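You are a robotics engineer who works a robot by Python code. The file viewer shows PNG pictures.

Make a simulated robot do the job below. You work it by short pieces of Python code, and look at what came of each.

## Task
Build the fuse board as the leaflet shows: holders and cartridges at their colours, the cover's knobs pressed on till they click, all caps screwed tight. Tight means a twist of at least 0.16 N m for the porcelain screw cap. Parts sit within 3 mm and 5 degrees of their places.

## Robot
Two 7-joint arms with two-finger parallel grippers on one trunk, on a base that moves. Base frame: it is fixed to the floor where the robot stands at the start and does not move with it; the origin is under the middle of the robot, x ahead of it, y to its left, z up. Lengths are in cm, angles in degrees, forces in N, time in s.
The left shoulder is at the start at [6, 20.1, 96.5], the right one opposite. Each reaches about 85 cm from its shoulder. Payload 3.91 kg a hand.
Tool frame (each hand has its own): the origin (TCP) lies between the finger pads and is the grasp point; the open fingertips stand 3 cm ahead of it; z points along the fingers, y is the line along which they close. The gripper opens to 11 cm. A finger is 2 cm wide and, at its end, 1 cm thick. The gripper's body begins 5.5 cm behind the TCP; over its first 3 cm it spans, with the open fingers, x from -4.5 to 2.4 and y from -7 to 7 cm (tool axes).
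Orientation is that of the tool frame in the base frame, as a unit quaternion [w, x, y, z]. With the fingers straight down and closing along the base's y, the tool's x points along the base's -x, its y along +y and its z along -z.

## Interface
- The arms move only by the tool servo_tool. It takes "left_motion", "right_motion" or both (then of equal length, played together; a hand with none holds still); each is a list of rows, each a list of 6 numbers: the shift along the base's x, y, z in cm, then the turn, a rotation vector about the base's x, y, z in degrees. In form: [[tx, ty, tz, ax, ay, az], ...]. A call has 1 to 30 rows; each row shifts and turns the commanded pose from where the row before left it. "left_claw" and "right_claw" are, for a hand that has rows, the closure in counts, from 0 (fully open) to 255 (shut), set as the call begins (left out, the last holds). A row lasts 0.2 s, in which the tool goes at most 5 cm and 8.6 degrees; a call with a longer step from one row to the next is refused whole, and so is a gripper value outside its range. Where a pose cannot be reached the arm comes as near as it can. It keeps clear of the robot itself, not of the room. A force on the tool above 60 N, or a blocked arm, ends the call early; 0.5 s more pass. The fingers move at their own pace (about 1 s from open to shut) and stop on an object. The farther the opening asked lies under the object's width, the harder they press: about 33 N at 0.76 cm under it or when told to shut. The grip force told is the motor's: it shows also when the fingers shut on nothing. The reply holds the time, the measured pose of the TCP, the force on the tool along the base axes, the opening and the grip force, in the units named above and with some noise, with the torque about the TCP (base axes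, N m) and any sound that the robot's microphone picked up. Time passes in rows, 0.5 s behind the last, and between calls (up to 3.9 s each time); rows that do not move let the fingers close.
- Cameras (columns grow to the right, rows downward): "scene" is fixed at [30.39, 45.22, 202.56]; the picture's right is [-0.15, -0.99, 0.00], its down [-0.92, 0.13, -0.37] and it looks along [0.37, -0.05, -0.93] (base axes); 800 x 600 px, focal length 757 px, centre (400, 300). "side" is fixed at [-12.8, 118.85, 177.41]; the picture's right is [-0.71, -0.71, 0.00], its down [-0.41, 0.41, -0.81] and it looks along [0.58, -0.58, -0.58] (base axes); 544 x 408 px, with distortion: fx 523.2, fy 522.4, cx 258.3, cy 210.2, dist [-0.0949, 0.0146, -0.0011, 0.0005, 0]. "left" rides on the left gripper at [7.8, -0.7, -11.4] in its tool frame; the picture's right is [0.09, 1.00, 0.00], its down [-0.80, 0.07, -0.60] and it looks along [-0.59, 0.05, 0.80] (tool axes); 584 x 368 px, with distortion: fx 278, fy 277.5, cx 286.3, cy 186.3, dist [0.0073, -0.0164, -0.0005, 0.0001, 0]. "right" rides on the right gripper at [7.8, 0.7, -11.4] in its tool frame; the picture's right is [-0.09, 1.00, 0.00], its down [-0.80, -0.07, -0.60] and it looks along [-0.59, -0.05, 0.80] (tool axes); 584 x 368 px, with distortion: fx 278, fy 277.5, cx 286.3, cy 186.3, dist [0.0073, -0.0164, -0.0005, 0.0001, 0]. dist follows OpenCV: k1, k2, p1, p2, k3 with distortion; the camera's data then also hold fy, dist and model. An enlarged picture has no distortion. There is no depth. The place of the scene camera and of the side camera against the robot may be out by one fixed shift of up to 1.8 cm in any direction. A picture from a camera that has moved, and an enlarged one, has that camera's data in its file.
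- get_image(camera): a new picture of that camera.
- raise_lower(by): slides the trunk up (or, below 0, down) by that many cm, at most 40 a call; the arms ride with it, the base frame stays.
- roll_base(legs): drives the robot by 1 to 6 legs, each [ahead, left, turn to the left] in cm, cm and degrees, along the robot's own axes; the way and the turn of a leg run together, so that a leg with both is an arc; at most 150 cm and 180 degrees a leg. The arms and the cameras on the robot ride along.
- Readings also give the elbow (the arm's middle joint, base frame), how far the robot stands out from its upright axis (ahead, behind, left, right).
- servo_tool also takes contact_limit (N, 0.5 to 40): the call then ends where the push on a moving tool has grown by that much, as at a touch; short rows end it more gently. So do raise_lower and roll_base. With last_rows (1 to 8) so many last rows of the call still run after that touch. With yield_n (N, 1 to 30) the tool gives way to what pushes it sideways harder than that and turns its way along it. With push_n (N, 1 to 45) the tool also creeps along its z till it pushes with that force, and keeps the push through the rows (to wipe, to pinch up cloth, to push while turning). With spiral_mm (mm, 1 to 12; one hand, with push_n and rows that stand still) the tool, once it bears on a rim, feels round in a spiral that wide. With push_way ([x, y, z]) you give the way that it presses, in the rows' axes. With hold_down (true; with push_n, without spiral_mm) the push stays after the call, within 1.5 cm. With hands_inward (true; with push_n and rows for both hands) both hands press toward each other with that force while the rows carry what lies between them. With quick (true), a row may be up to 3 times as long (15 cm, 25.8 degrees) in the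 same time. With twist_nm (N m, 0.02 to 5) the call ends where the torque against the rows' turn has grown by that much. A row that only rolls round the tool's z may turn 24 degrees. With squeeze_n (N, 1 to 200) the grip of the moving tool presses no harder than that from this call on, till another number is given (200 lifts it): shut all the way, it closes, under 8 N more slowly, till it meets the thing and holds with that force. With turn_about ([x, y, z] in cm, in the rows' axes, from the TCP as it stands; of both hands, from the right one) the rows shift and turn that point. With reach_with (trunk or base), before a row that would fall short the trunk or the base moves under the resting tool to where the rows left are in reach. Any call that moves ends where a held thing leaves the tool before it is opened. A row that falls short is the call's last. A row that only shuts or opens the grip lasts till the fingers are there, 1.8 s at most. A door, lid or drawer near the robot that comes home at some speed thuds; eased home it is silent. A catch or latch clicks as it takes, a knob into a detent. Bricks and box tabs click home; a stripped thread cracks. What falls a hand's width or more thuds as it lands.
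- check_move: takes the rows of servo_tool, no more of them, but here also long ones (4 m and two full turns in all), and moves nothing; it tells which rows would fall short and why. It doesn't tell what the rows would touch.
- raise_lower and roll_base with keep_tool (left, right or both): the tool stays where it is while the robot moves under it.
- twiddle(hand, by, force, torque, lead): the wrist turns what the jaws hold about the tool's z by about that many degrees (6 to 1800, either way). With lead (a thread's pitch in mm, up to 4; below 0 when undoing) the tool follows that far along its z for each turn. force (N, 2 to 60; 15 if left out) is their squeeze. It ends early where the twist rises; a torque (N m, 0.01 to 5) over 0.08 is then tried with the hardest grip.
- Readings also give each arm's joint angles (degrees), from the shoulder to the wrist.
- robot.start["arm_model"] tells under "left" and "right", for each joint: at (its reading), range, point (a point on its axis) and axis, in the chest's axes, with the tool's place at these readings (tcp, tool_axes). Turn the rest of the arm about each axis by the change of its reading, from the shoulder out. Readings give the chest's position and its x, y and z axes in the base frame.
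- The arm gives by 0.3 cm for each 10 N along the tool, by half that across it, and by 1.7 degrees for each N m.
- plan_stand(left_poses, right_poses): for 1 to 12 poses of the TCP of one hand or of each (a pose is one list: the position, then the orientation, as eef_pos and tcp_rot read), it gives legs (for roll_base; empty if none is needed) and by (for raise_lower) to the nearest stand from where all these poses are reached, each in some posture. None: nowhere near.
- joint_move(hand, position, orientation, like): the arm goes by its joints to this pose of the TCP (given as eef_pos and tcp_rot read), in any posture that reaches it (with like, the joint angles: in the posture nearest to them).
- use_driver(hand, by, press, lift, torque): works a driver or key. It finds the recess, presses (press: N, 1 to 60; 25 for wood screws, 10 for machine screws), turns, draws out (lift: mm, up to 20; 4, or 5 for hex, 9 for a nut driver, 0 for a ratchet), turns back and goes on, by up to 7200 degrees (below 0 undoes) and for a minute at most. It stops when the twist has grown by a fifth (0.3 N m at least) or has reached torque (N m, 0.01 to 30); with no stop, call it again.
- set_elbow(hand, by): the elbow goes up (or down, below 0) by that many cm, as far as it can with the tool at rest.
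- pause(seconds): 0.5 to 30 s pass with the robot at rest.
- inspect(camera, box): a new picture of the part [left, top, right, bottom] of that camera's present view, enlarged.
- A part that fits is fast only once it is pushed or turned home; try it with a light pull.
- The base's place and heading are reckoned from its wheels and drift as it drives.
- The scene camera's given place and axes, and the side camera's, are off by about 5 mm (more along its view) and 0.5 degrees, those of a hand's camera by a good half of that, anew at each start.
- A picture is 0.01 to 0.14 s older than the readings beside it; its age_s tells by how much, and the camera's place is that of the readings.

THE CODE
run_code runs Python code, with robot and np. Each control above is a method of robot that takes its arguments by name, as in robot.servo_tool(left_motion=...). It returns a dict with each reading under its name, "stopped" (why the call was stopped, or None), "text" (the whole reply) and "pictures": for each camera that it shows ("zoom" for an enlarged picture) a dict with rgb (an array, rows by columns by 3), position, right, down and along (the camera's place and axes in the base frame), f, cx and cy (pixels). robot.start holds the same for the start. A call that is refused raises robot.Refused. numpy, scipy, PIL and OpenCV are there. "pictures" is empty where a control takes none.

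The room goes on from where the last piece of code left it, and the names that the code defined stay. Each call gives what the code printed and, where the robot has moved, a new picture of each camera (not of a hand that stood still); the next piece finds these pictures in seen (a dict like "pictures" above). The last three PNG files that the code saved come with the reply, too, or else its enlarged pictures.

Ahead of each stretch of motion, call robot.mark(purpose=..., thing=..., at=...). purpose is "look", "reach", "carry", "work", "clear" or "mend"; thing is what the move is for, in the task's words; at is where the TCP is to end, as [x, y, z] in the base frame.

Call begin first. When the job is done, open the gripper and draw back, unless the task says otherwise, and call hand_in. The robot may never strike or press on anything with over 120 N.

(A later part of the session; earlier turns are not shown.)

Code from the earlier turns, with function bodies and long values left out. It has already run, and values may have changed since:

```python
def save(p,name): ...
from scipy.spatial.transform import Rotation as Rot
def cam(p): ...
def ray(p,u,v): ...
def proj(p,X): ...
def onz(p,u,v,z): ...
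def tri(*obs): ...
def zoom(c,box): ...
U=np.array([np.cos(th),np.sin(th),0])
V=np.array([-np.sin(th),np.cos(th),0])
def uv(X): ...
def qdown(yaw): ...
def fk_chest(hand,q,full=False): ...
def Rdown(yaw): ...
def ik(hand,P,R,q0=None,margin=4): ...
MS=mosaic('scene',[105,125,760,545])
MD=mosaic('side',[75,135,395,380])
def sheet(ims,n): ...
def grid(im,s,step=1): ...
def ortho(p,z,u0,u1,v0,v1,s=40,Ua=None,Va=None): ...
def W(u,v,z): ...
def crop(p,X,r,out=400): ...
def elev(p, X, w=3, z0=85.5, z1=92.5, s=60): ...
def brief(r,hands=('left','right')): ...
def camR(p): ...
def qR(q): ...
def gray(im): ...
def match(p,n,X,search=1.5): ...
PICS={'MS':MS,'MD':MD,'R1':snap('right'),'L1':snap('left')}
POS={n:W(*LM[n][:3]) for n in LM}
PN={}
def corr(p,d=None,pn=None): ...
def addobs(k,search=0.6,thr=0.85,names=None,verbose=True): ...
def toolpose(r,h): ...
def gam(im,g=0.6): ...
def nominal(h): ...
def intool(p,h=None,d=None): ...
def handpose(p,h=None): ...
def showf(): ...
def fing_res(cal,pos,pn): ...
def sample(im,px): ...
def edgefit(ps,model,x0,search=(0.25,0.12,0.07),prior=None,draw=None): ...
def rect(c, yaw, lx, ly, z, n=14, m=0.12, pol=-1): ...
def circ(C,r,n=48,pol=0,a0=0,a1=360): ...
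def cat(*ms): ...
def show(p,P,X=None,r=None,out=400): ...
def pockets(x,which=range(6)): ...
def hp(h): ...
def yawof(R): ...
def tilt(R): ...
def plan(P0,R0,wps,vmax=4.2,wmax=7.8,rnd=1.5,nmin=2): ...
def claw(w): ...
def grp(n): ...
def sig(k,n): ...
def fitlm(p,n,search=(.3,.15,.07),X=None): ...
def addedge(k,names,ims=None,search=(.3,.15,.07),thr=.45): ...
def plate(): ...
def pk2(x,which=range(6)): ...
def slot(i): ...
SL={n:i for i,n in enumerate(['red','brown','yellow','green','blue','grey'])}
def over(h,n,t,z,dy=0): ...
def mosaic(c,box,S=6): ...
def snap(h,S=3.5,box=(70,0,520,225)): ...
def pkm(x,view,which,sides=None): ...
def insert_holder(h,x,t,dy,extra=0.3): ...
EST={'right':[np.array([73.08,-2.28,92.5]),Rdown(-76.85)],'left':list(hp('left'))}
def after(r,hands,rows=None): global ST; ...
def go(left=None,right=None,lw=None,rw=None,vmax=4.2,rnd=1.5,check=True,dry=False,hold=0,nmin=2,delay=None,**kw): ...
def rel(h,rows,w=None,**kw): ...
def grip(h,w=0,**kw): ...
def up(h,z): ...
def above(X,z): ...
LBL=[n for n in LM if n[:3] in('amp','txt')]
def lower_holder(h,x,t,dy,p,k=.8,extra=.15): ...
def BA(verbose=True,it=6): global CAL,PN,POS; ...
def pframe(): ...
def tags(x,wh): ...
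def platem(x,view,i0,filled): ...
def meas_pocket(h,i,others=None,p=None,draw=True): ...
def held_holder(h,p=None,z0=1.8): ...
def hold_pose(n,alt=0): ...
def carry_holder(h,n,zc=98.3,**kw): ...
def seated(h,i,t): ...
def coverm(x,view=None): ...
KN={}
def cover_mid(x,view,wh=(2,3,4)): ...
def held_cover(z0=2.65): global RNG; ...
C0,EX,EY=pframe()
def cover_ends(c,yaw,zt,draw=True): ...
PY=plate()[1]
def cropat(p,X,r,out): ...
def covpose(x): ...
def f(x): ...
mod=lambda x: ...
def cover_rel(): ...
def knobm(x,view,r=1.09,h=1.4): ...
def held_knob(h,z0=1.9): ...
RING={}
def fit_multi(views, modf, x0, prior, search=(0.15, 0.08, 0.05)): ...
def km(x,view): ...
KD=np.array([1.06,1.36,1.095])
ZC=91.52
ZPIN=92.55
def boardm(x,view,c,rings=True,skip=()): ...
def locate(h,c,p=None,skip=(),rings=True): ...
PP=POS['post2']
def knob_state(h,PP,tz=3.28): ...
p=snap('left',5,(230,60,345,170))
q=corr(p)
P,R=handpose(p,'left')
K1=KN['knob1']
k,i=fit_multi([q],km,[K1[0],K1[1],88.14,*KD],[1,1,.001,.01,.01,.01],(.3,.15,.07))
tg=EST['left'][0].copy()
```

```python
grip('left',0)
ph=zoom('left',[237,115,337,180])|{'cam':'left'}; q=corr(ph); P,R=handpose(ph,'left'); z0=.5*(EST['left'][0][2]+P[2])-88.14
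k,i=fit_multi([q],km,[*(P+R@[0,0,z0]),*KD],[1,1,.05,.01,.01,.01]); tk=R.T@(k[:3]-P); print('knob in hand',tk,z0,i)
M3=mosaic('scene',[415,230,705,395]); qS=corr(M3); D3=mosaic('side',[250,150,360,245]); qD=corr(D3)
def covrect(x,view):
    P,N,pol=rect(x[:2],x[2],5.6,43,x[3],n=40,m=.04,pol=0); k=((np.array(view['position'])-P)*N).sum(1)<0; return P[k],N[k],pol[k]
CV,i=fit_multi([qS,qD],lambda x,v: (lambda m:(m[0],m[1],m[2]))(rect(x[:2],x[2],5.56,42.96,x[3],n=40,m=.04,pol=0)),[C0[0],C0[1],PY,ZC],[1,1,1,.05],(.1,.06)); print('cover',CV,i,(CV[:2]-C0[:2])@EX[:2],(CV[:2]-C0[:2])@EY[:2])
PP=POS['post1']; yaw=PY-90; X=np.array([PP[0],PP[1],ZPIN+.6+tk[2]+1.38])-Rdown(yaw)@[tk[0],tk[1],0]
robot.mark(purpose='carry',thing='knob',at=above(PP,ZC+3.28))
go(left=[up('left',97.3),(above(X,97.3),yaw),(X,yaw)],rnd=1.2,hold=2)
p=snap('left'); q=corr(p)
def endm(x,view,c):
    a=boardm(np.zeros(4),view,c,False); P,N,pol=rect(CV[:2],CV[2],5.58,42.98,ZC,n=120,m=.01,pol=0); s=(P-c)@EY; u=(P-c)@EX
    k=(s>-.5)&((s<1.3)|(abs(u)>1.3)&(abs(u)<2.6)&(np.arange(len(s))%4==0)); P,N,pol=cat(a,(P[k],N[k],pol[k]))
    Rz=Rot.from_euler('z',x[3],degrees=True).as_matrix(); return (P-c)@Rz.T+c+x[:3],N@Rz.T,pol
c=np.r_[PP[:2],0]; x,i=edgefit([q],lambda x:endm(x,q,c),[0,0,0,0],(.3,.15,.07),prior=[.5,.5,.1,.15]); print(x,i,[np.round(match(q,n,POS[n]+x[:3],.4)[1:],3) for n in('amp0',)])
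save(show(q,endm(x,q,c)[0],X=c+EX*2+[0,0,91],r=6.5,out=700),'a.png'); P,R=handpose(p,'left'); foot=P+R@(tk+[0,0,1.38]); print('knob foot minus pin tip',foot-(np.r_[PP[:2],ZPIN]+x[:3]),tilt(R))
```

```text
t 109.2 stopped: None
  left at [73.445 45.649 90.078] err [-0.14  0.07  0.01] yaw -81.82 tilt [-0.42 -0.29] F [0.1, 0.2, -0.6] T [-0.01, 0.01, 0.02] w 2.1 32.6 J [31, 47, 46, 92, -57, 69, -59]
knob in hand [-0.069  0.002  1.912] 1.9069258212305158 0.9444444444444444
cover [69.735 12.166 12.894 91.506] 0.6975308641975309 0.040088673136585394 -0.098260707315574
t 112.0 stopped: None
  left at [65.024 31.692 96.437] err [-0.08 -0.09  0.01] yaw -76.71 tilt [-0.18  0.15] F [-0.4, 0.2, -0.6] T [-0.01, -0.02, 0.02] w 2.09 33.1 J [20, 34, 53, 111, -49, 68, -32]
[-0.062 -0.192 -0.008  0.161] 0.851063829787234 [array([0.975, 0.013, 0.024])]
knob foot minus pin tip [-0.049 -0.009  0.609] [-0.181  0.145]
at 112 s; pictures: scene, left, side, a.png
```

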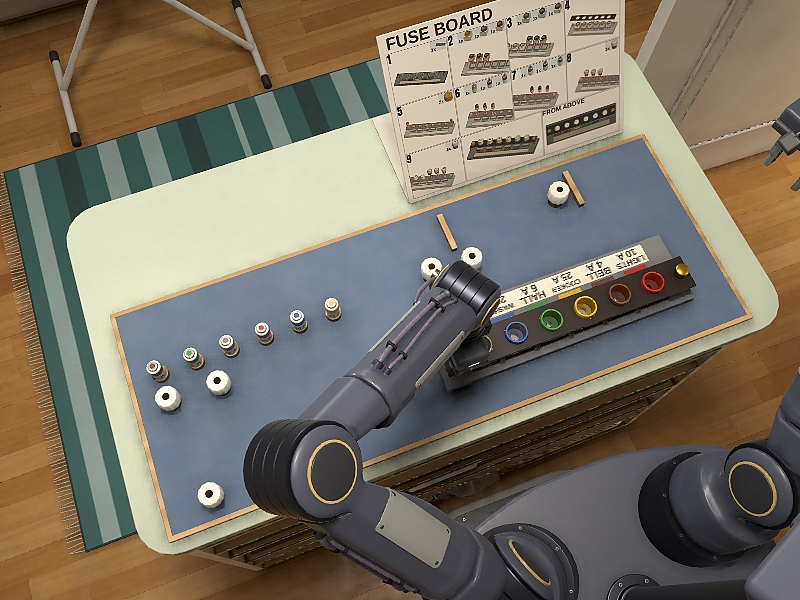

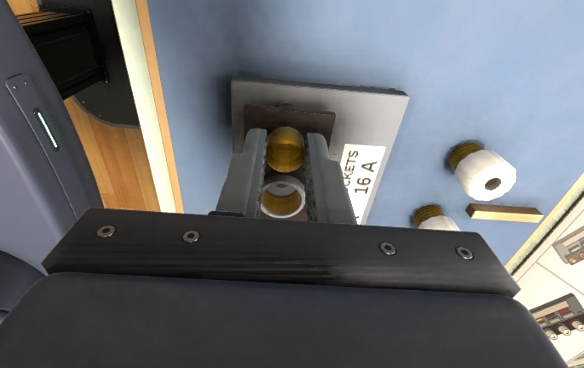

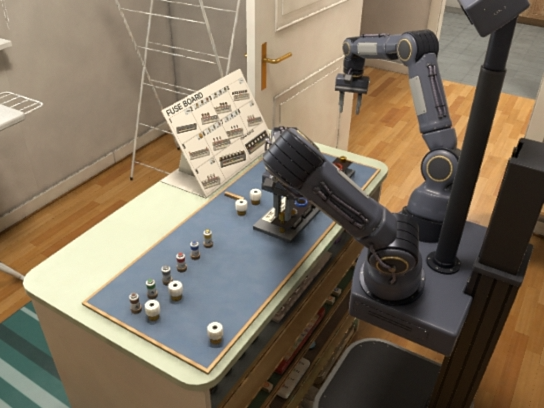

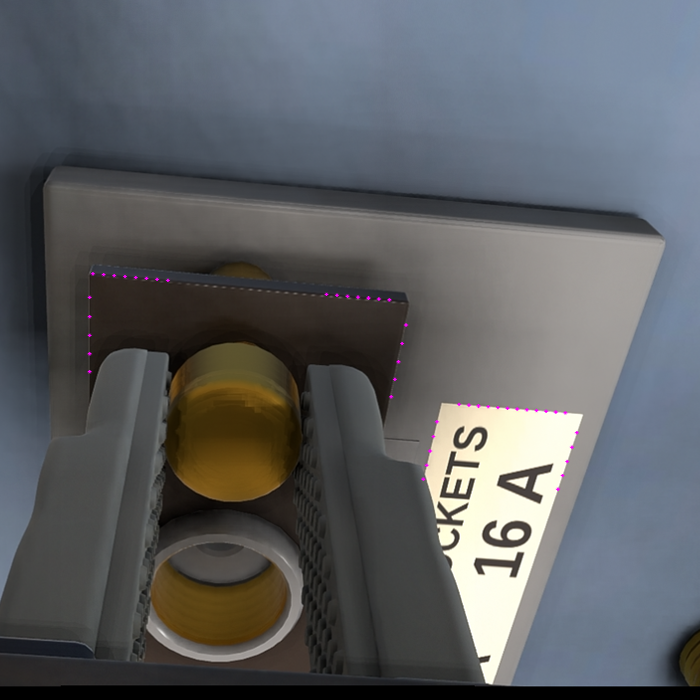

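```python
robot.mark(purpose='work',thing='knob',at=above(PP,ZC+3.29))
r=rel('left',[[.04,.0,-.3],[0,0,-.3],[0,0,-.3],[0,0,-.3],[0,0,-.3],[0,0,-.25],[0,0,-.2],[0,0,-.1],[0,0,0],[0,0,0]],contact_limit=20)
```

```text
t 114.2 stopped: None
  left at [65.175 31.797 94.987] err [ 0.08 -0.    0.11] yaw -76.74 tilt [-0.1   0.25] F [-2.0, 2.8, 16.0] T [0.03, 0.05, 0.05] w 2.09 33.2 J [20, 36, 52, 112, -51, 66, -31]
  > heard: snap
at 114 s; pictures: scene, left, side
```

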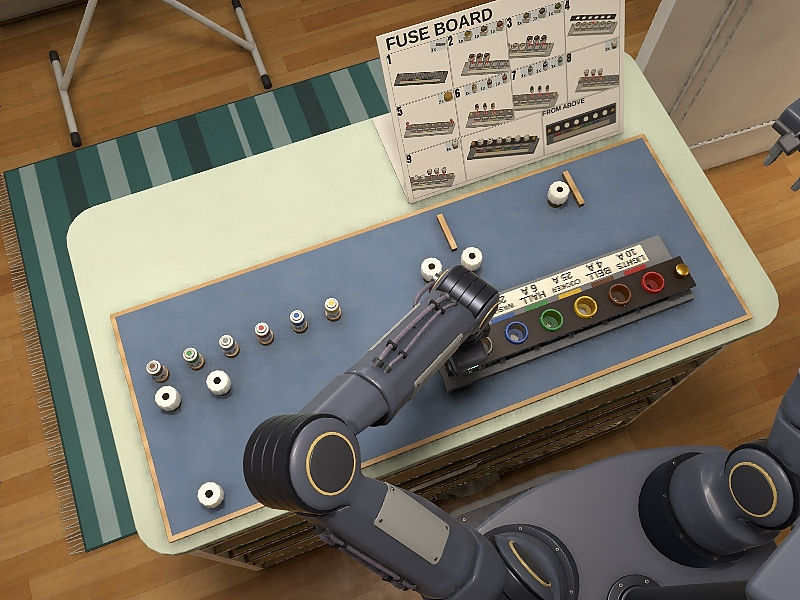

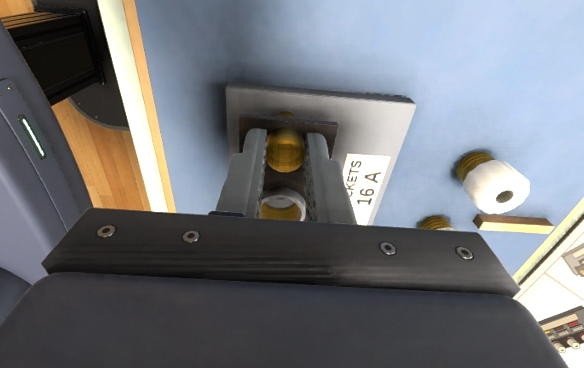

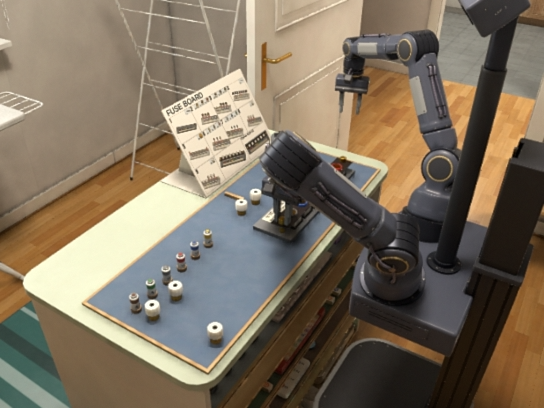

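```python
r=rel('left',[[0,0,.3],[0,0,.25],[0,0,.15],[0,0,0],[0,0,0]])
CART={}; ims=[]
def cartm(x,view):
    C=np.array(x[:3]); return cat(circ(C,x[3],n=24,pol=0),circ(C,x[4],n=30,pol=0))
for n in SL:
    X=POS['c'+n]; vs=[corr(MS),corr(MD),corr(PICS['L1'],pn=PN['L1'])]
    x,i=fit_multi(vs,lambda x,v: circ(x[:3],x[3],n=32,pol=0),[*X,.39],[1,1,1,.05],(.12,.07)); CART[n]=x[:3]; print(n,x,i,uv(x[:3]))
cD=corr(MD)
save(sheet([grid(elev(cD,CART[n],2,85.5,93.5,80),80) for n in('red','brown','yellow','green')],4),'a.png')
q=corr(PICS['L2'],pn=PN.get('L2')); q4=corr(PICS['L4'],pn=PN.get('L4'))
save(np.hstack([cropat(q,CART['green']-[0,0,2],3.5,500)['rgb'],cropat(q4,CART['yellow']-[0,0,2],3.5,500)['rgb']]),'b.png')
```

```text
t 115.3 stopped: None
  left at [65.175 31.8   94.985] err [0.05 0.05 0.01] yaw -76.77 tilt [-0.14  0.19] F [0.0, -0.5, -4.0] T [-0.04, -0.07, 0.01] w 2.09 33.0 J [20, 36, 52, 112, -51, 66, -31]
red [73.914 60.366 91.865  0.415] 0.9 [85.377 42.64  91.865]
brown [69.939 77.283 91.863  0.415] 0.93 [85.218 60.017 91.863]
yellow [76.54  49.078 91.907  0.416] 0.86 [85.457 31.05  91.907]
green [71.267 71.646 91.855  0.418] 0.87 [85.274 54.225 91.855]
blue [75.235 54.72  91.872  0.415] 0.87 [85.424 36.842 91.872]
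grey [72.578 66.    91.894  0.419] 0.75 [85.313 48.429 91.894]
at 115 s; pictures: scene, side, a.png, b.png
```

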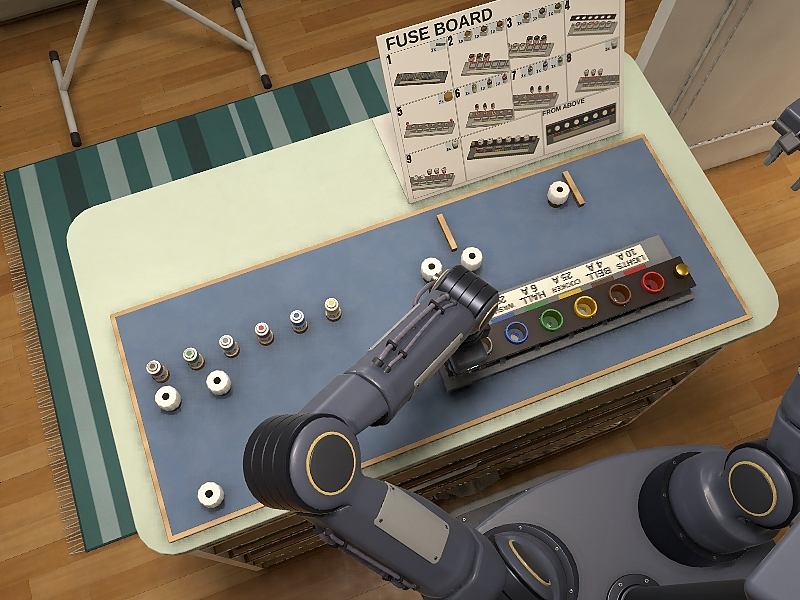

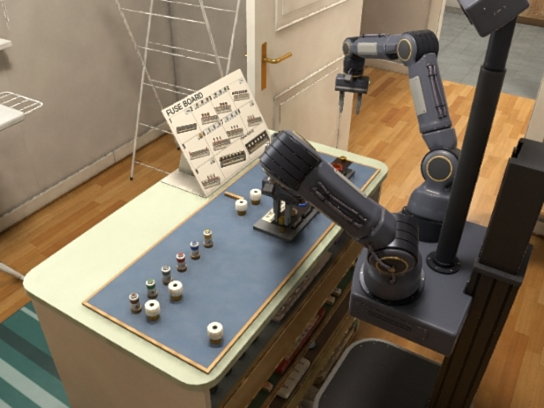

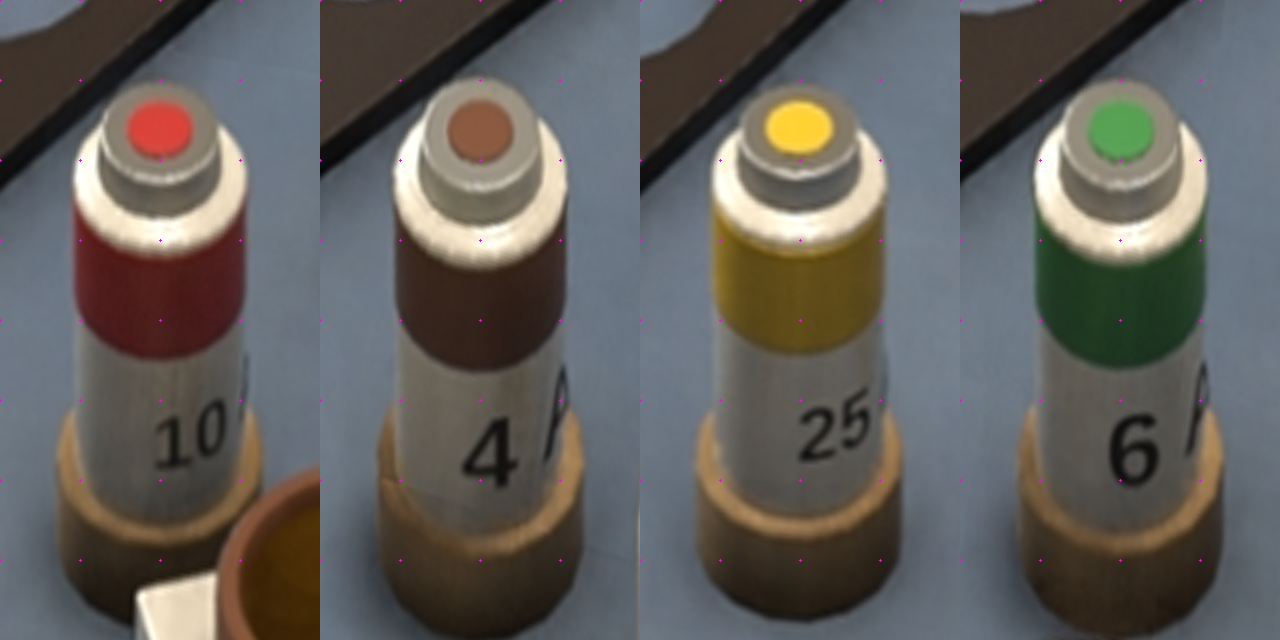

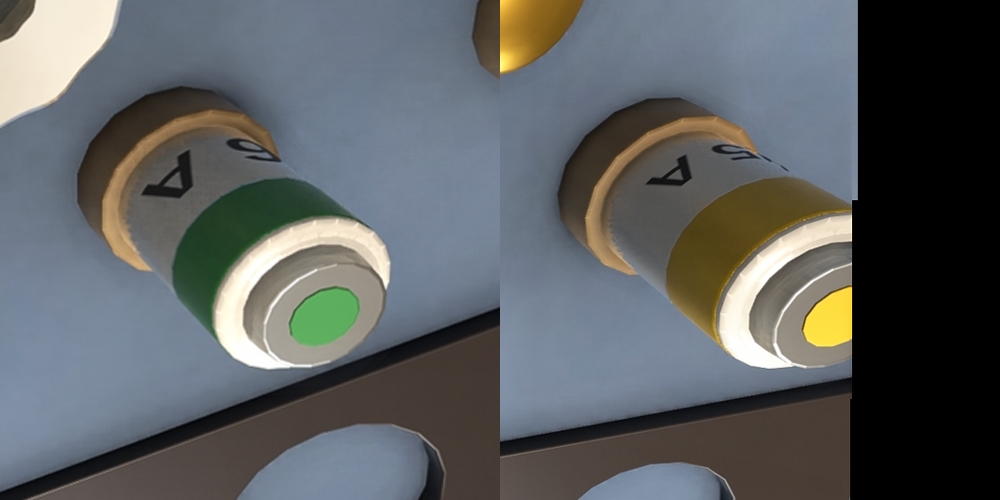

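```python
YW=PY-90
def cart_pose(n): return np.r_[CART[n][:2],91.87+1.35]
robot.mark(purpose='clear',thing='knob',at=above(EST['left'][0],97.5))
grip('left',3.3)
X=cart_pose('red'); robot.mark(purpose='reach',thing='red cartridge',at=list(X))
go(left=[up('left',98),(above(X,97.5),YW),(X,YW)],rnd=1.0,hold=1)
def cartm(x,view):
    # x: top centre (3), lean of the foot (2, cm over the length)
    C=np.array(x[:3]); v=np.array(view['position'])-C; a=np.degrees(np.arctan2(v[1],v[0])); d=lambda z: C+np.array([x[3]*z/5,x[4]*z/5,-z])
    return cat(circ(C,.415,n=24,pol=0),circ(d(CB[0]),1.08,n=16,pol=0,a0=a-55,a1=a+55),circ(d(CB[1]),1.07,n=16,pol=0,a0=a-55,a1=a+55),circ(d(.58),1.05,n=14,pol=0,a0=a+50,a1=a+75),circ(d(.58),1.05,n=14,pol=0,a0=a-75,a1=a-50))
CB=[2.0,4.1]
p=zoom('left',[222,85,352,190])|{'cam':'left'}; q=corr(p); P,R=handpose(p,'left')
x,i=fit_multi([q],lambda x,v:circ(x[:3],.415,n=32,pol=0),[*(P+R@[0,0,1.35])],[1,1,.02],(.35,.15,.07)); print(R.T@(x-P),i)
save(show(q,cartm(np.r_[x,0,0],q)[0],r=2.8,out=700),'a.png')
```

```text
t 116.5 stopped: None
  left at [65.107 31.743 95.002] err [-0.03 -0.01 -0.09] yaw -76.88 tilt [-0.09  0.09] F [0.8, -0.3, -0.2] T [-0.03, 0.03, 0.02] w 3.3 0.2 J [20, 36, 52, 112, -50, 66, -31]
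t 119.3 stopped: None
  left at [73.834 60.363 93.179] err [-0.09  0.   -0.03] yaw -76.72 tilt [-0.18  0.11] F [0.5, -0.4, -0.4] T [-0.02, -0.02, -0.04] w 3.3 0.2 J [41, 46, 46, 74, -54, 76, -79]
[-0.158  0.052  1.339] 1.0
at 119 s; pictures: scene, left, side, a.png
```

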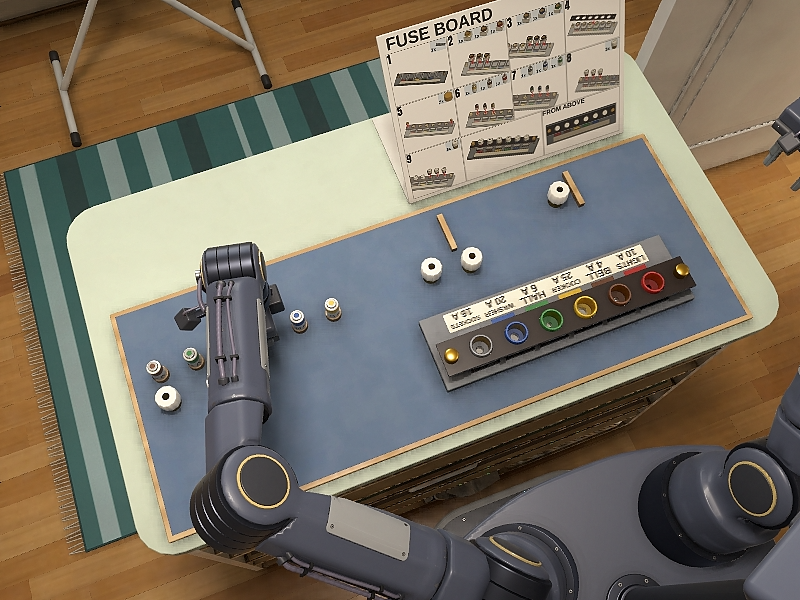

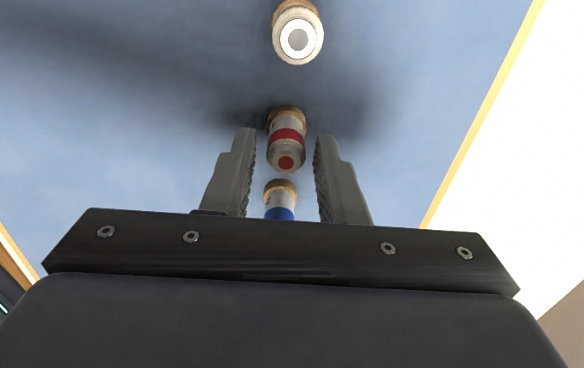

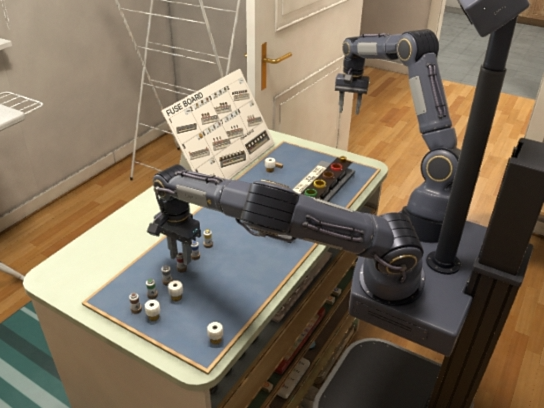

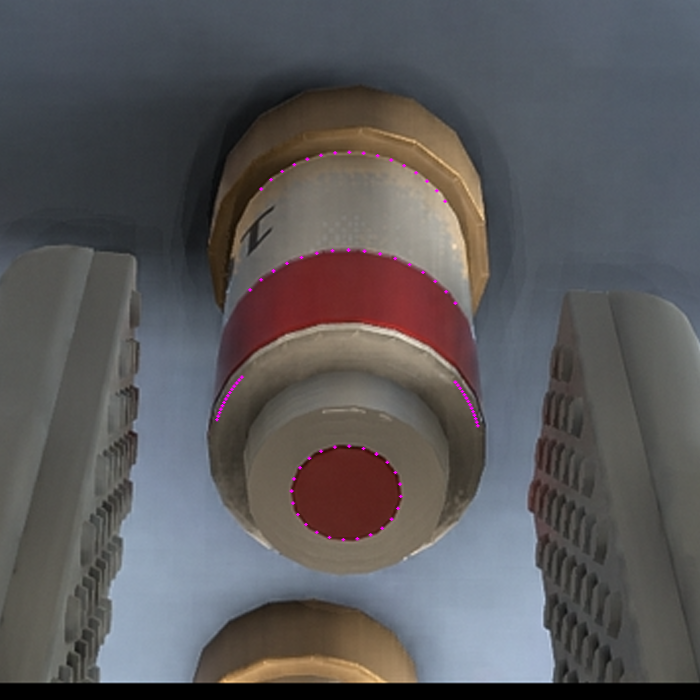

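```python
def cartm(x,view):
    C=np.array(x[:3]); v=np.array(view['position'])-C; a=np.degrees(np.arctan2(v[1],v[0])); d=lambda z: C+np.array([x[3]*z/5,x[4]*z/5,-z])
    return cat(circ(C,.415,n=28,pol=0),circ(d(CB[0]),1.08,n=20,pol=1,a0=a-55,a1=a+55),circ(d(CB[1]),1.07,n=20,pol=0,a0=a-60,a1=a+60))
def held_cart(h,z0=1.34,p=None):
    p=p or zoom(h,[222,85,352,190])|{'cam':h}; q=corr(p); P,R=handpose(p,h)
    x,i=fit_multi([q],lambda x,v:circ(x[:3],.415,n=32,pol=0),[*(P+R@[-.05,0,z0])],[1,1,.01],(.3,.15,.07))
    x,i=fit_multi([q],cartm,[*x,0,0],[1,1,.03,.3,.3],(.12,.07)); top=R.T@(x[:3]-P); tip=R.T@(x[:3]+[x[3],x[4],-5]-P)
    print('cartridge top',top,'tip',tip,'inl %.2f'%i); return top,tip,show(q,cartm(x,q)[0],r=2.8,out=600)
def locate(h,c,p=None,skip=(),rings=True):
    p=p or snap(h); q=corr(p); c=np.array([c[0],c[1],0.]); ms=[(n,match(q,n,POS[n],.5)) for n in LBL if -2.5<(POS[n]-c)@EY<6.5]; ms=[(n,m) for n,m in ms if m and m[1]>.9]
    d0=np.mean([U*m[2]+V*m[3] for n,m in ms],0) if ms else np.zeros(3)
    x,i=edgefit([q],lambda x:boardm(x,q,c,rings,skip),[d0[0],d0[1],0,0],(.1,.07,.05) if ms else (.3,.15,.07),prior=[.5,.5,.1,.2])
    Rz=Rot.from_euler('z',x[3],degrees=True).as_matrix(); chk=[match(q,n,Rz@(POS[n]-c)+c+x[:3],.4) for n,m in ms]; chk=np.array([m[2:] for m in chk if m])
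    if len(chk): e=chk.mean(0); x[:3]+=V*e[1]*.6
    print('board seen shifted by',x,'inl %.2f'%i,'label check',chk.mean(0).round(3) if len(chk) else None,len(chk))
    return x,p,show(q,boardm(x,q,c,rings,skip)[0],X=c+EY*2+EX*2+[0,0,91],r=6.5,out=600)
BIAS={'left':np.array([0.03,-0.11,0]),'right':np.array([0,0,0.05])}
def meas_cart(n,z0):
    x,p,im=locate('left',RING[n]); top,tip,im2=held_cart('left',z0); P,R=handpose(p,'left'); ax=np.r_[RING[n],0]+x[:3]
    d=P+R@tip-ax; print('tip minus holder axis',d,'top minus axis',P+R@top-ax); save(np.hstack([im,im2]),'a.png'); return d,top
def carry_cart(n):
    z0=EST['left'][0][2]-91.87; grip('left',0); top,tip,im=held_cart('left',z0)
    X=np.r_[RING[n],91.5+tip[2]]-Rdown(YW)@[tip[0],tip[1],0]+BIAS['left']; robot.mark(purpose='carry',thing=n+' cartridge',at=above(X,X[2]-2.3))
    go(left=[up('left',100.6),(above(X,100.6),YW),(X,YW)],rnd=.9,hold=2)
    return meas_cart(n,top[2])
d,top=carry_cart('red')
```

```text
t 120.0 stopped: None
  left at [73.834 60.408 93.208] err [-0.06  0.04 -0.01] yaw -76.72 tilt [-0.23  0.1 ] F [0.5, -0.2, 0.4] T [-0.01, 0.01, -0.01] w 1.98 32.8 J [41, 46, 46, 73, -54, 76, -79]
cartridge top [-0.172  0.011  1.315] tip [-0.19   0.006  6.315] inl 1.00
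t 124.3 stopped: None
  left at [73.132 -2.571 97.808] err [ 0.04 -0.29  0.01] yaw -76.71 tilt [ 0.05 -0.18] F [1.0, -0.1, -0.4] T [-0.02, 0.0, 0.03] w 1.98 32.8 J [-35, 71, 44, 58, -51, 85, -13]
board seen shifted by [ 0.022 -0.131 -0.067  0.066] inl 0.74 label check [0.009 0.01 ] 2
cartridge top [-0.152  0.008  1.284] tip [-0.174  0.001  6.284] inl 1.00
tip minus holder axis [ 0.039 -0.296 91.53 ] top minus axis [ 0.036 -0.257 96.53 ]
at 124 s; pictures: scene, left, side, a.png
```

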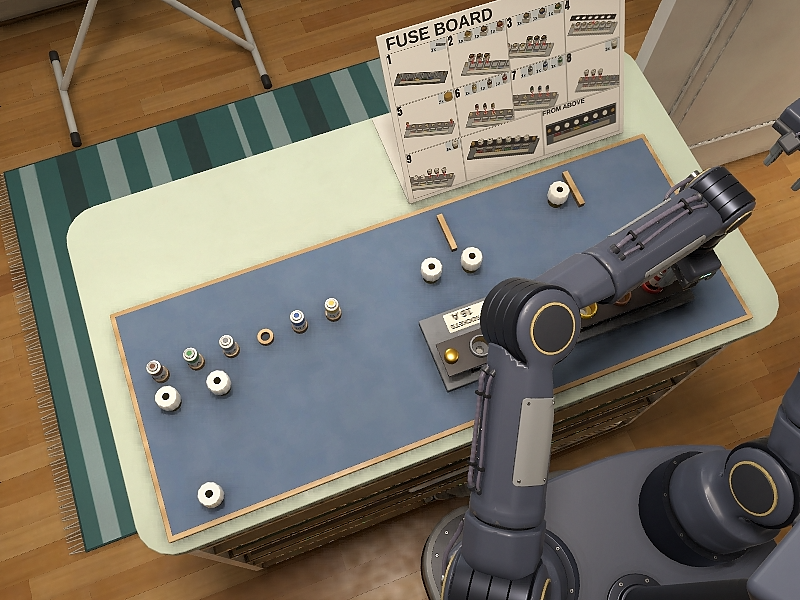

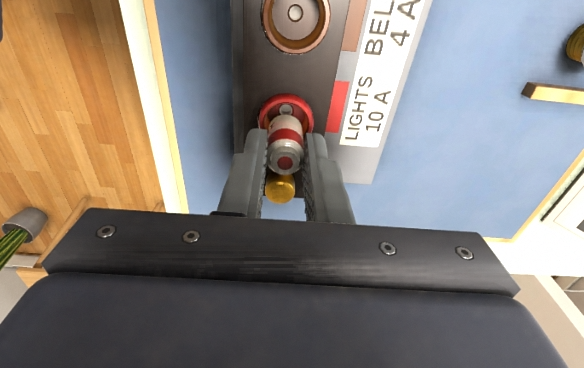

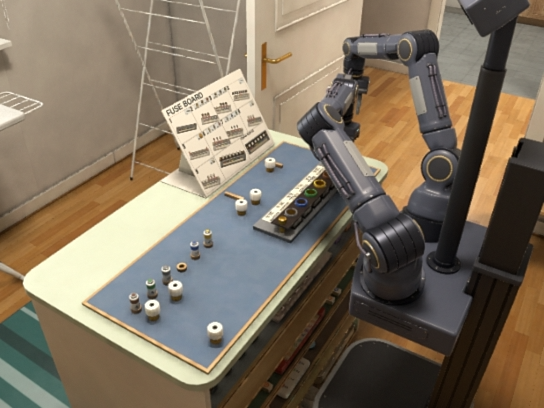

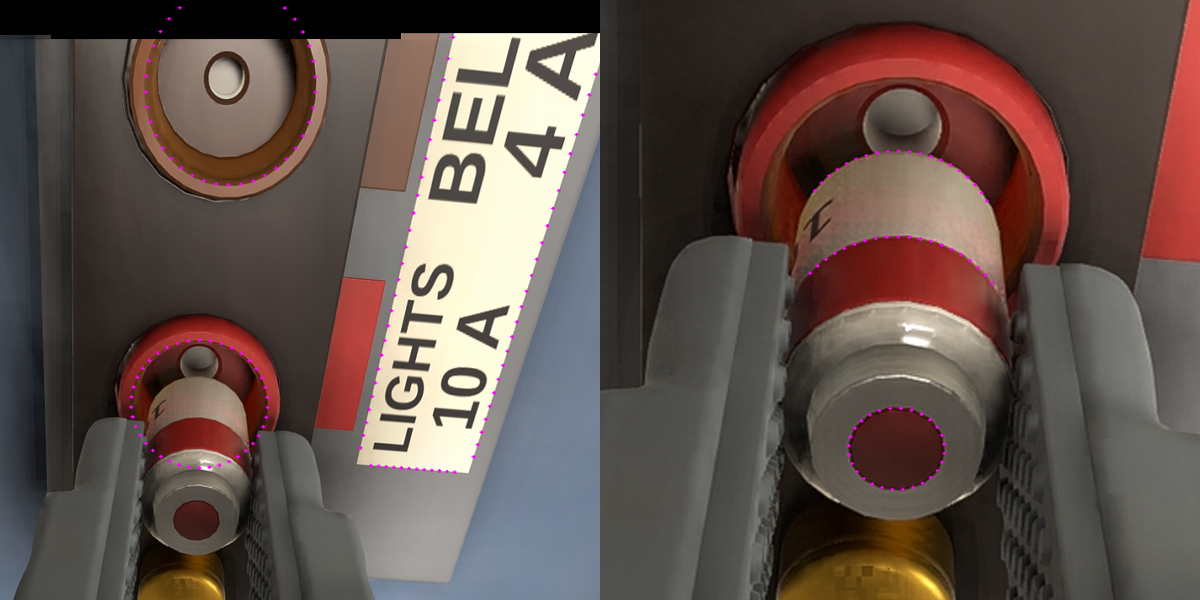

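```python
def lower_cart(d,k=.9,zend=89.0,lim=6):
    dz=d[2]-zend-.8; n=int(np.ceil(dz/.4)); e=-d[:2]*k
    return rel('left',[[e[0]*.65,e[1]*.65,-.4],[e[0]*.35,e[1]*.35,-.4]]+[[0,0,-dz/n]]*n,contact_limit=lim)
lower_cart(d)
d,top=meas_cart('red',top[2])
```

```text
t 126.1 stopped: None
  left at [73.169 -2.207 95.335] err [ 0.12 -0.09  0.06] yaw -76.71 tilt [ 0.02 -0.3 ] F [-0.6, -1.0, -0.5] T [-0.06, 0.0, -0.01] w 1.98 33.3 J [-33, 73, 44, 61, -53, 82, -12]
board seen shifted by [ 0.147 -0.229 -0.018  0.079] inl 0.72 label check [0.009 0.011] 4
cartridge top [-0.159  0.008  1.288] tip [-0.101 -0.098  6.288] inl 0.74
tip minus holder axis [-0.069  0.115 89.08 ] top minus axis [ 0.047  0.109 94.08 ]
at 126 s; pictures: scene, left, side, a.png
```

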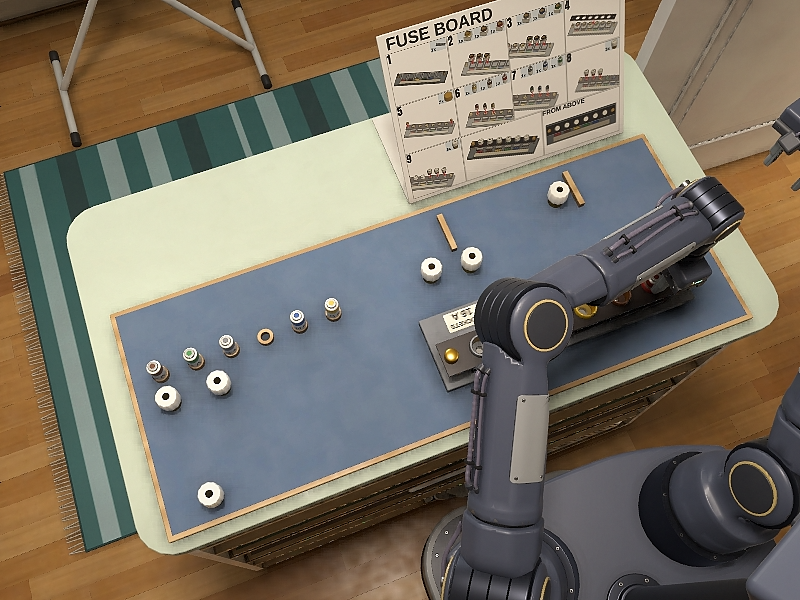

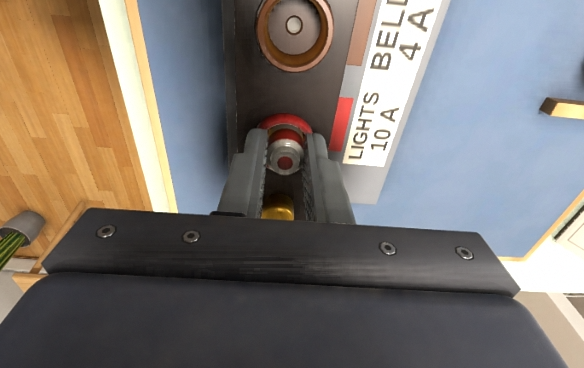

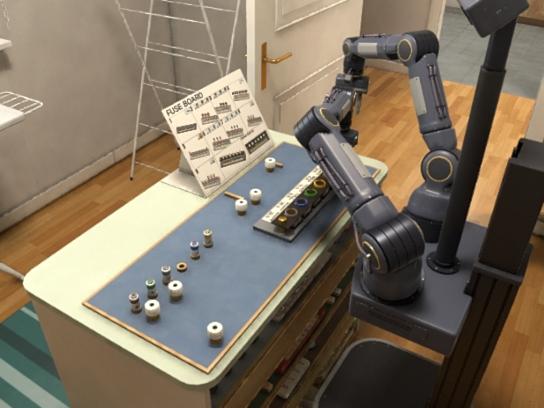

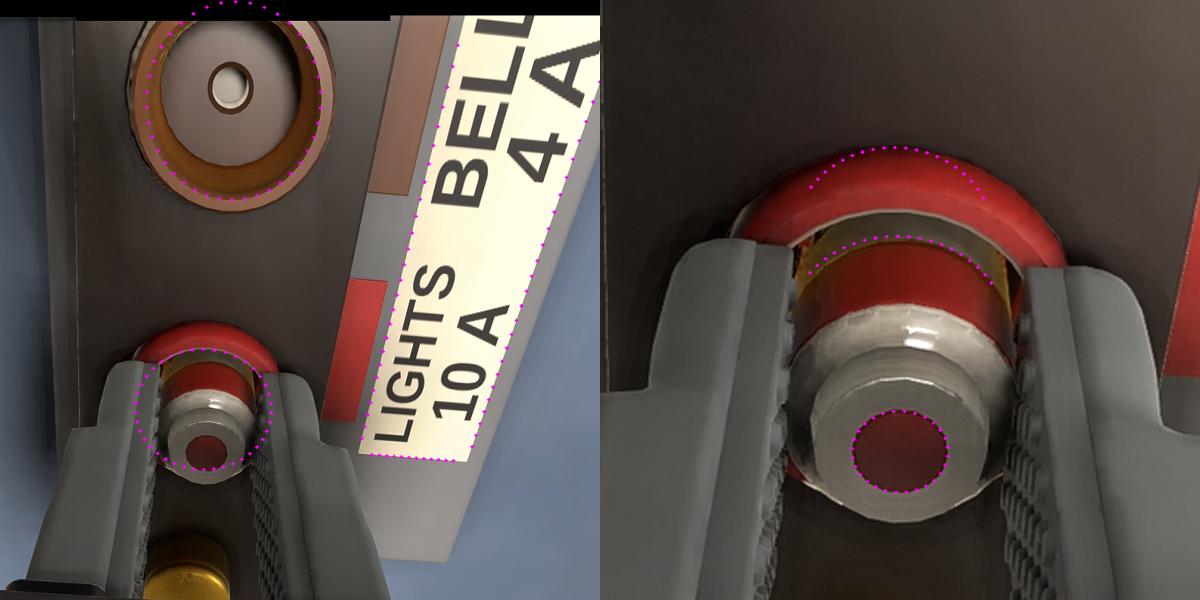

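```python
rel('left',[[0,-.05,-.12],[0,0,-.08]],contact_limit=4)
top0,_,_=held_cart('left',1.29)
robot.mark(purpose='clear',thing='red cartridge',at=above(EST['left'][0],99))
grip('left',3.2)
p=zoom('left',[222,85,352,190])|{'cam':'left'}; save(p,'a.png'); q=corr(p); P,R=handpose(p,'left')
for z in(1.3,1.5,1.7):
    x,i=fit_multi([q],lambda x,v:circ(x[:3],x[3],n=32,pol=0),[*(P+R@[-.15,0,z]),.415],[1,1,.001,.1],(.3,.15,.07)); print(z,R.T@(x[:3]-P),x[3],i)
```

```text
t 127.2 stopped: stopped in row 2 (left hand): the force on the tool changed by as much as was asked; the c
  left at [73.197 -2.234 95.333] err [ 0.09 -0.07  0.23] yaw -76.73 tilt [ 0.06 -0.26] F [1.0, 0.6, 0.0] T [0.0, 0.03, 0.0] w 1.98 33.5 J [-33, 73, 44, 60, -53, 82, -12]
cartridge top [-0.168  0.008  1.298] tip [-0.18   0.035  6.298] inl 0.81
t 128.0 stopped: None
  left at [73.224 -2.174 95.414] err [0.14 0.   0.07] yaw -76.79 tilt [ 0.06 -0.2 ] F [-0.6, 0.1, 0.4] T [0.01, -0.01, 0.02] w 3.19 0.1 J [-33, 73, 44, 60, -53, 82, -12]
1.3 [-0.059 -0.051  1.3  ] 0.4124475039469244 1.0
1.5 [-0.182 -0.043  1.5  ] 0.4185664619750015 1.0
1.7 [-0.303 -0.035  1.701] 0.42505268461983425 1.0
at 128 s; pictures: scene, left, side, a.png
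```

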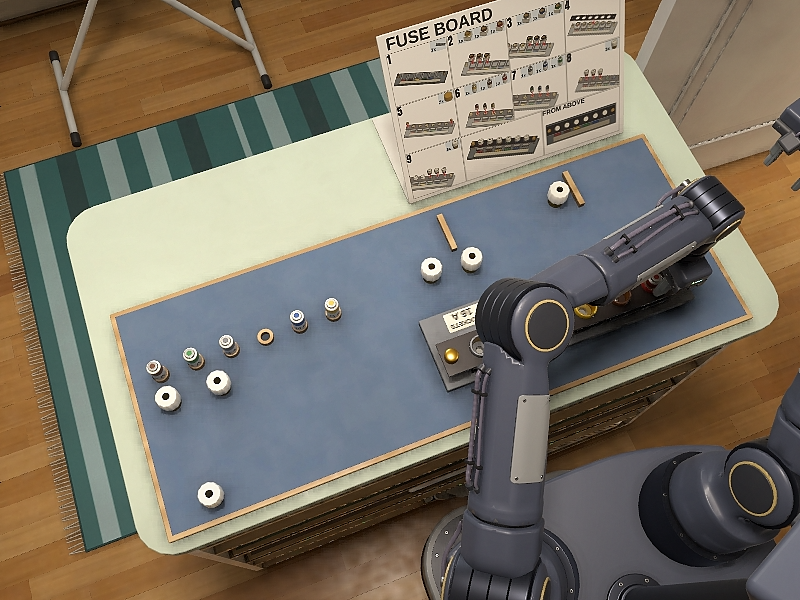

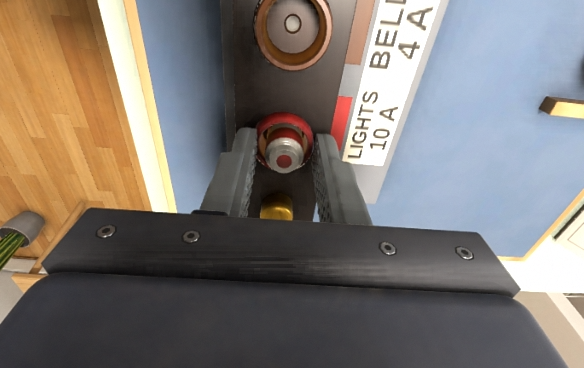

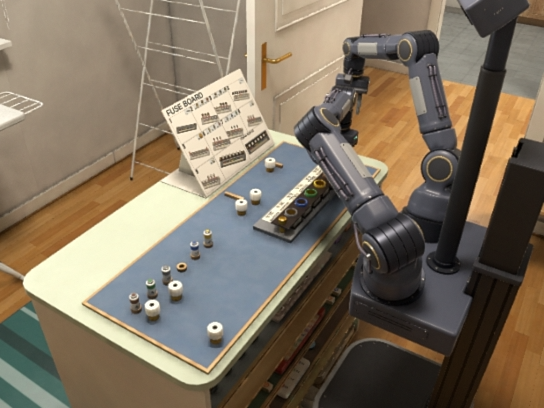

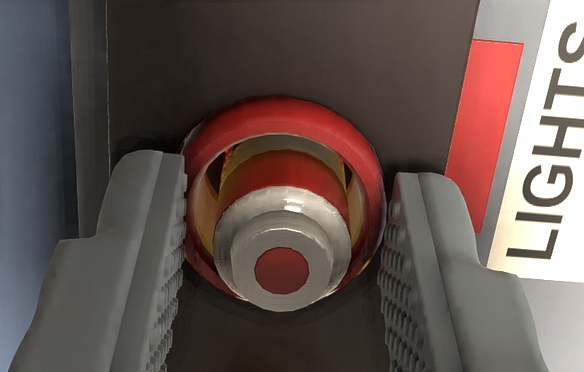

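```python
def cart_pose(n): return np.r_[CART[n][:2],91.87+1.55]+[0.05,-0.1,0]
def reach_cart(n):
    X=cart_pose(n); robot.mark(purpose='reach',thing=n+' cartridge',at=list(X))
    go(left=[up('left',99),(above(X,97.5),YW),(X,YW)],rnd=1.0,hold=1)
    top,tip,im=held_cart('left',EST['left'][0][2]-91.87); save(im,'a.png'); return top
top=reach_cart('brown')
def look_board(names):
    M=mosaic('scene',[455,250,680,370]); qS=corr(M); D=mosaic('side',[265,150,350,230]); qD=corr(D); ims=[]
    for n in names:
        x,i=fit_multi([qS,qD],lambda x,v: circ(x[:3],.415,n=32,pol=0),[*RING[n],93.87],[1,1,1],(.2,.1,.06)); print(n,'top',x[2].round(3),'off axis',(x[:2]-RING[n]).round(3),'inl %.2f'%i)
        ims.append(np.vstack([show(v,circ(x,.415,16)[0],r=3,out=260) for v in(qS,qD)]))
    save(np.hstack(ims),'b.png')
look_board(['red'])
```

```text
t 133.6 stopped: None
  left at [70.089 77.265 93.471] err [0.1  0.09 0.06] yaw -76.72 tilt [0.13 0.03] F [-0.1, -0.5, -0.5] T [-0.01, 0.0, -0.02] w 3.19 0.0 J [48, 54, 46, 45, -54, 85, -106]
cartridge top [ 0.104 -0.074  1.568] tip [ 0.086 -0.077  6.568] inl 1.00
red top 93.952 off axis [0.061 0.088] inl 0.84
at 134 s; pictures: scene, left, side, a.png, b.png
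```

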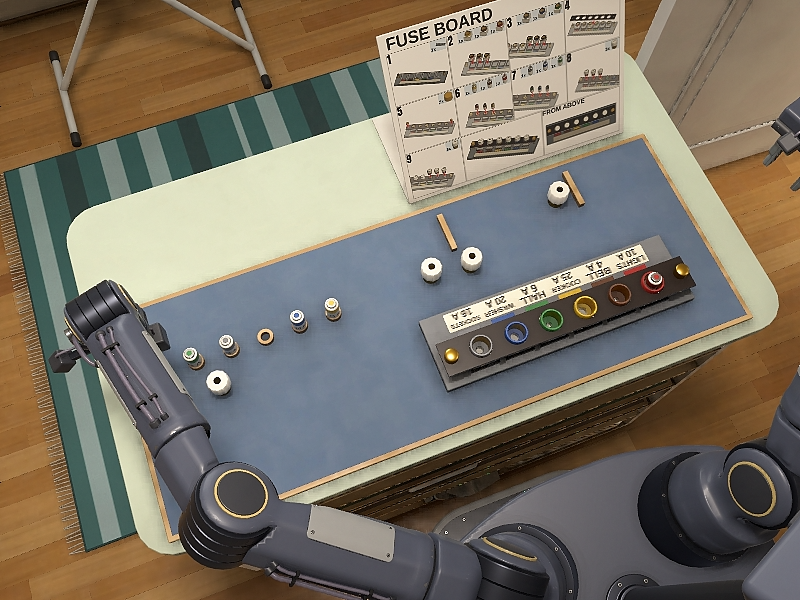

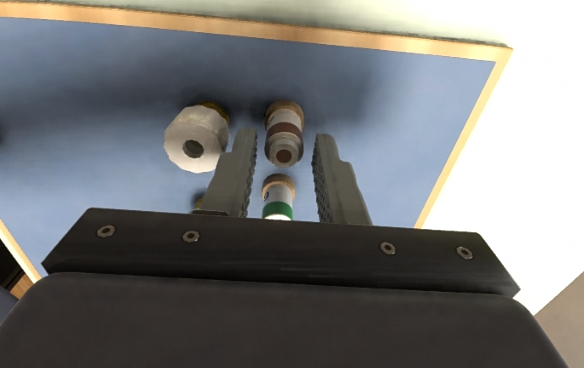

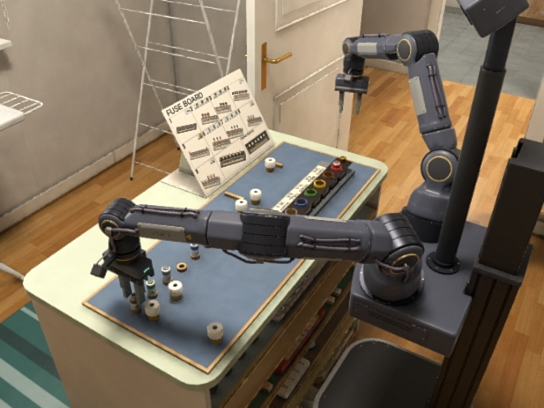

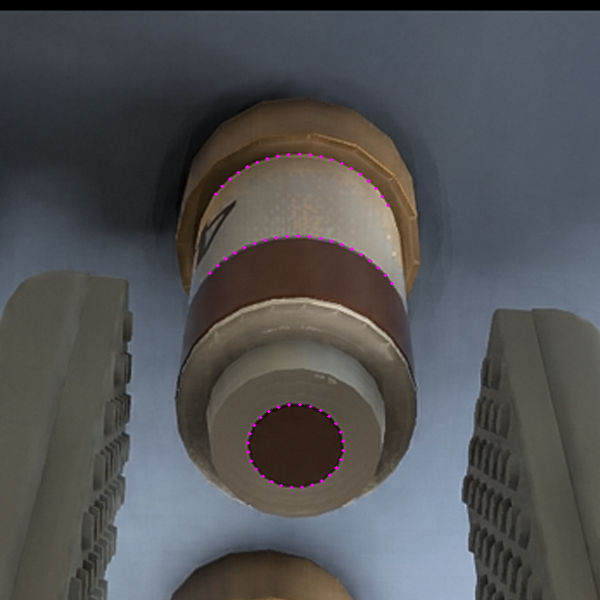

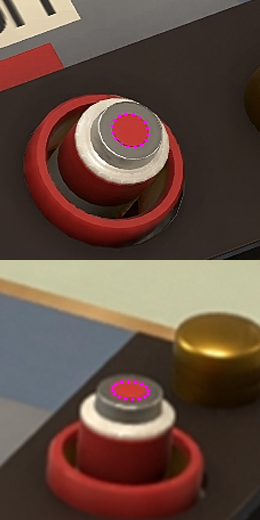

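```python
BIAS['left']=np.array([0.0,0.03,0])
d,top=carry_cart('brown')
```

```text
t 134.4 stopped: None
  left at [70.074 77.243 93.491] err [0.05 0.05 0.06] yaw -76.72 tilt [0.08 0.01] F [0.3, -0.8, -0.3] T [0.03, -0.04, -0.03] w 1.98 32.9 J [48, 54, 46, 45, -54, 85, -106]
cartridge top [ 0.131 -0.003  1.568] tip [0.11  0.037 6.568] inl 1.00
t 140.1 stopped: None
  left at [71.673  3.319 97.895] err [-0.1  -0.06 -0.17] yaw -76.64 tilt [0.06 0.1 ] F [0.5, 0.6, 0.0] T [0.02, 0.04, 0.0] w 1.98 33.0 J [-26, 64, 45, 73, -51, 81, -11]
board seen shifted by [ 0.084 -0.197  0.015  0.114] inl 0.67 label check [0.007 0.014] 2
cartridge top [ 0.142 -0.005  1.554] tip [0.109 0.032 6.554] inl 1.00
tip minus holder axis [-0.162  0.072 91.301] top minus axis [-0.211  0.087 96.301]
at 140 s; pictures: scene, left, side, a.png
```

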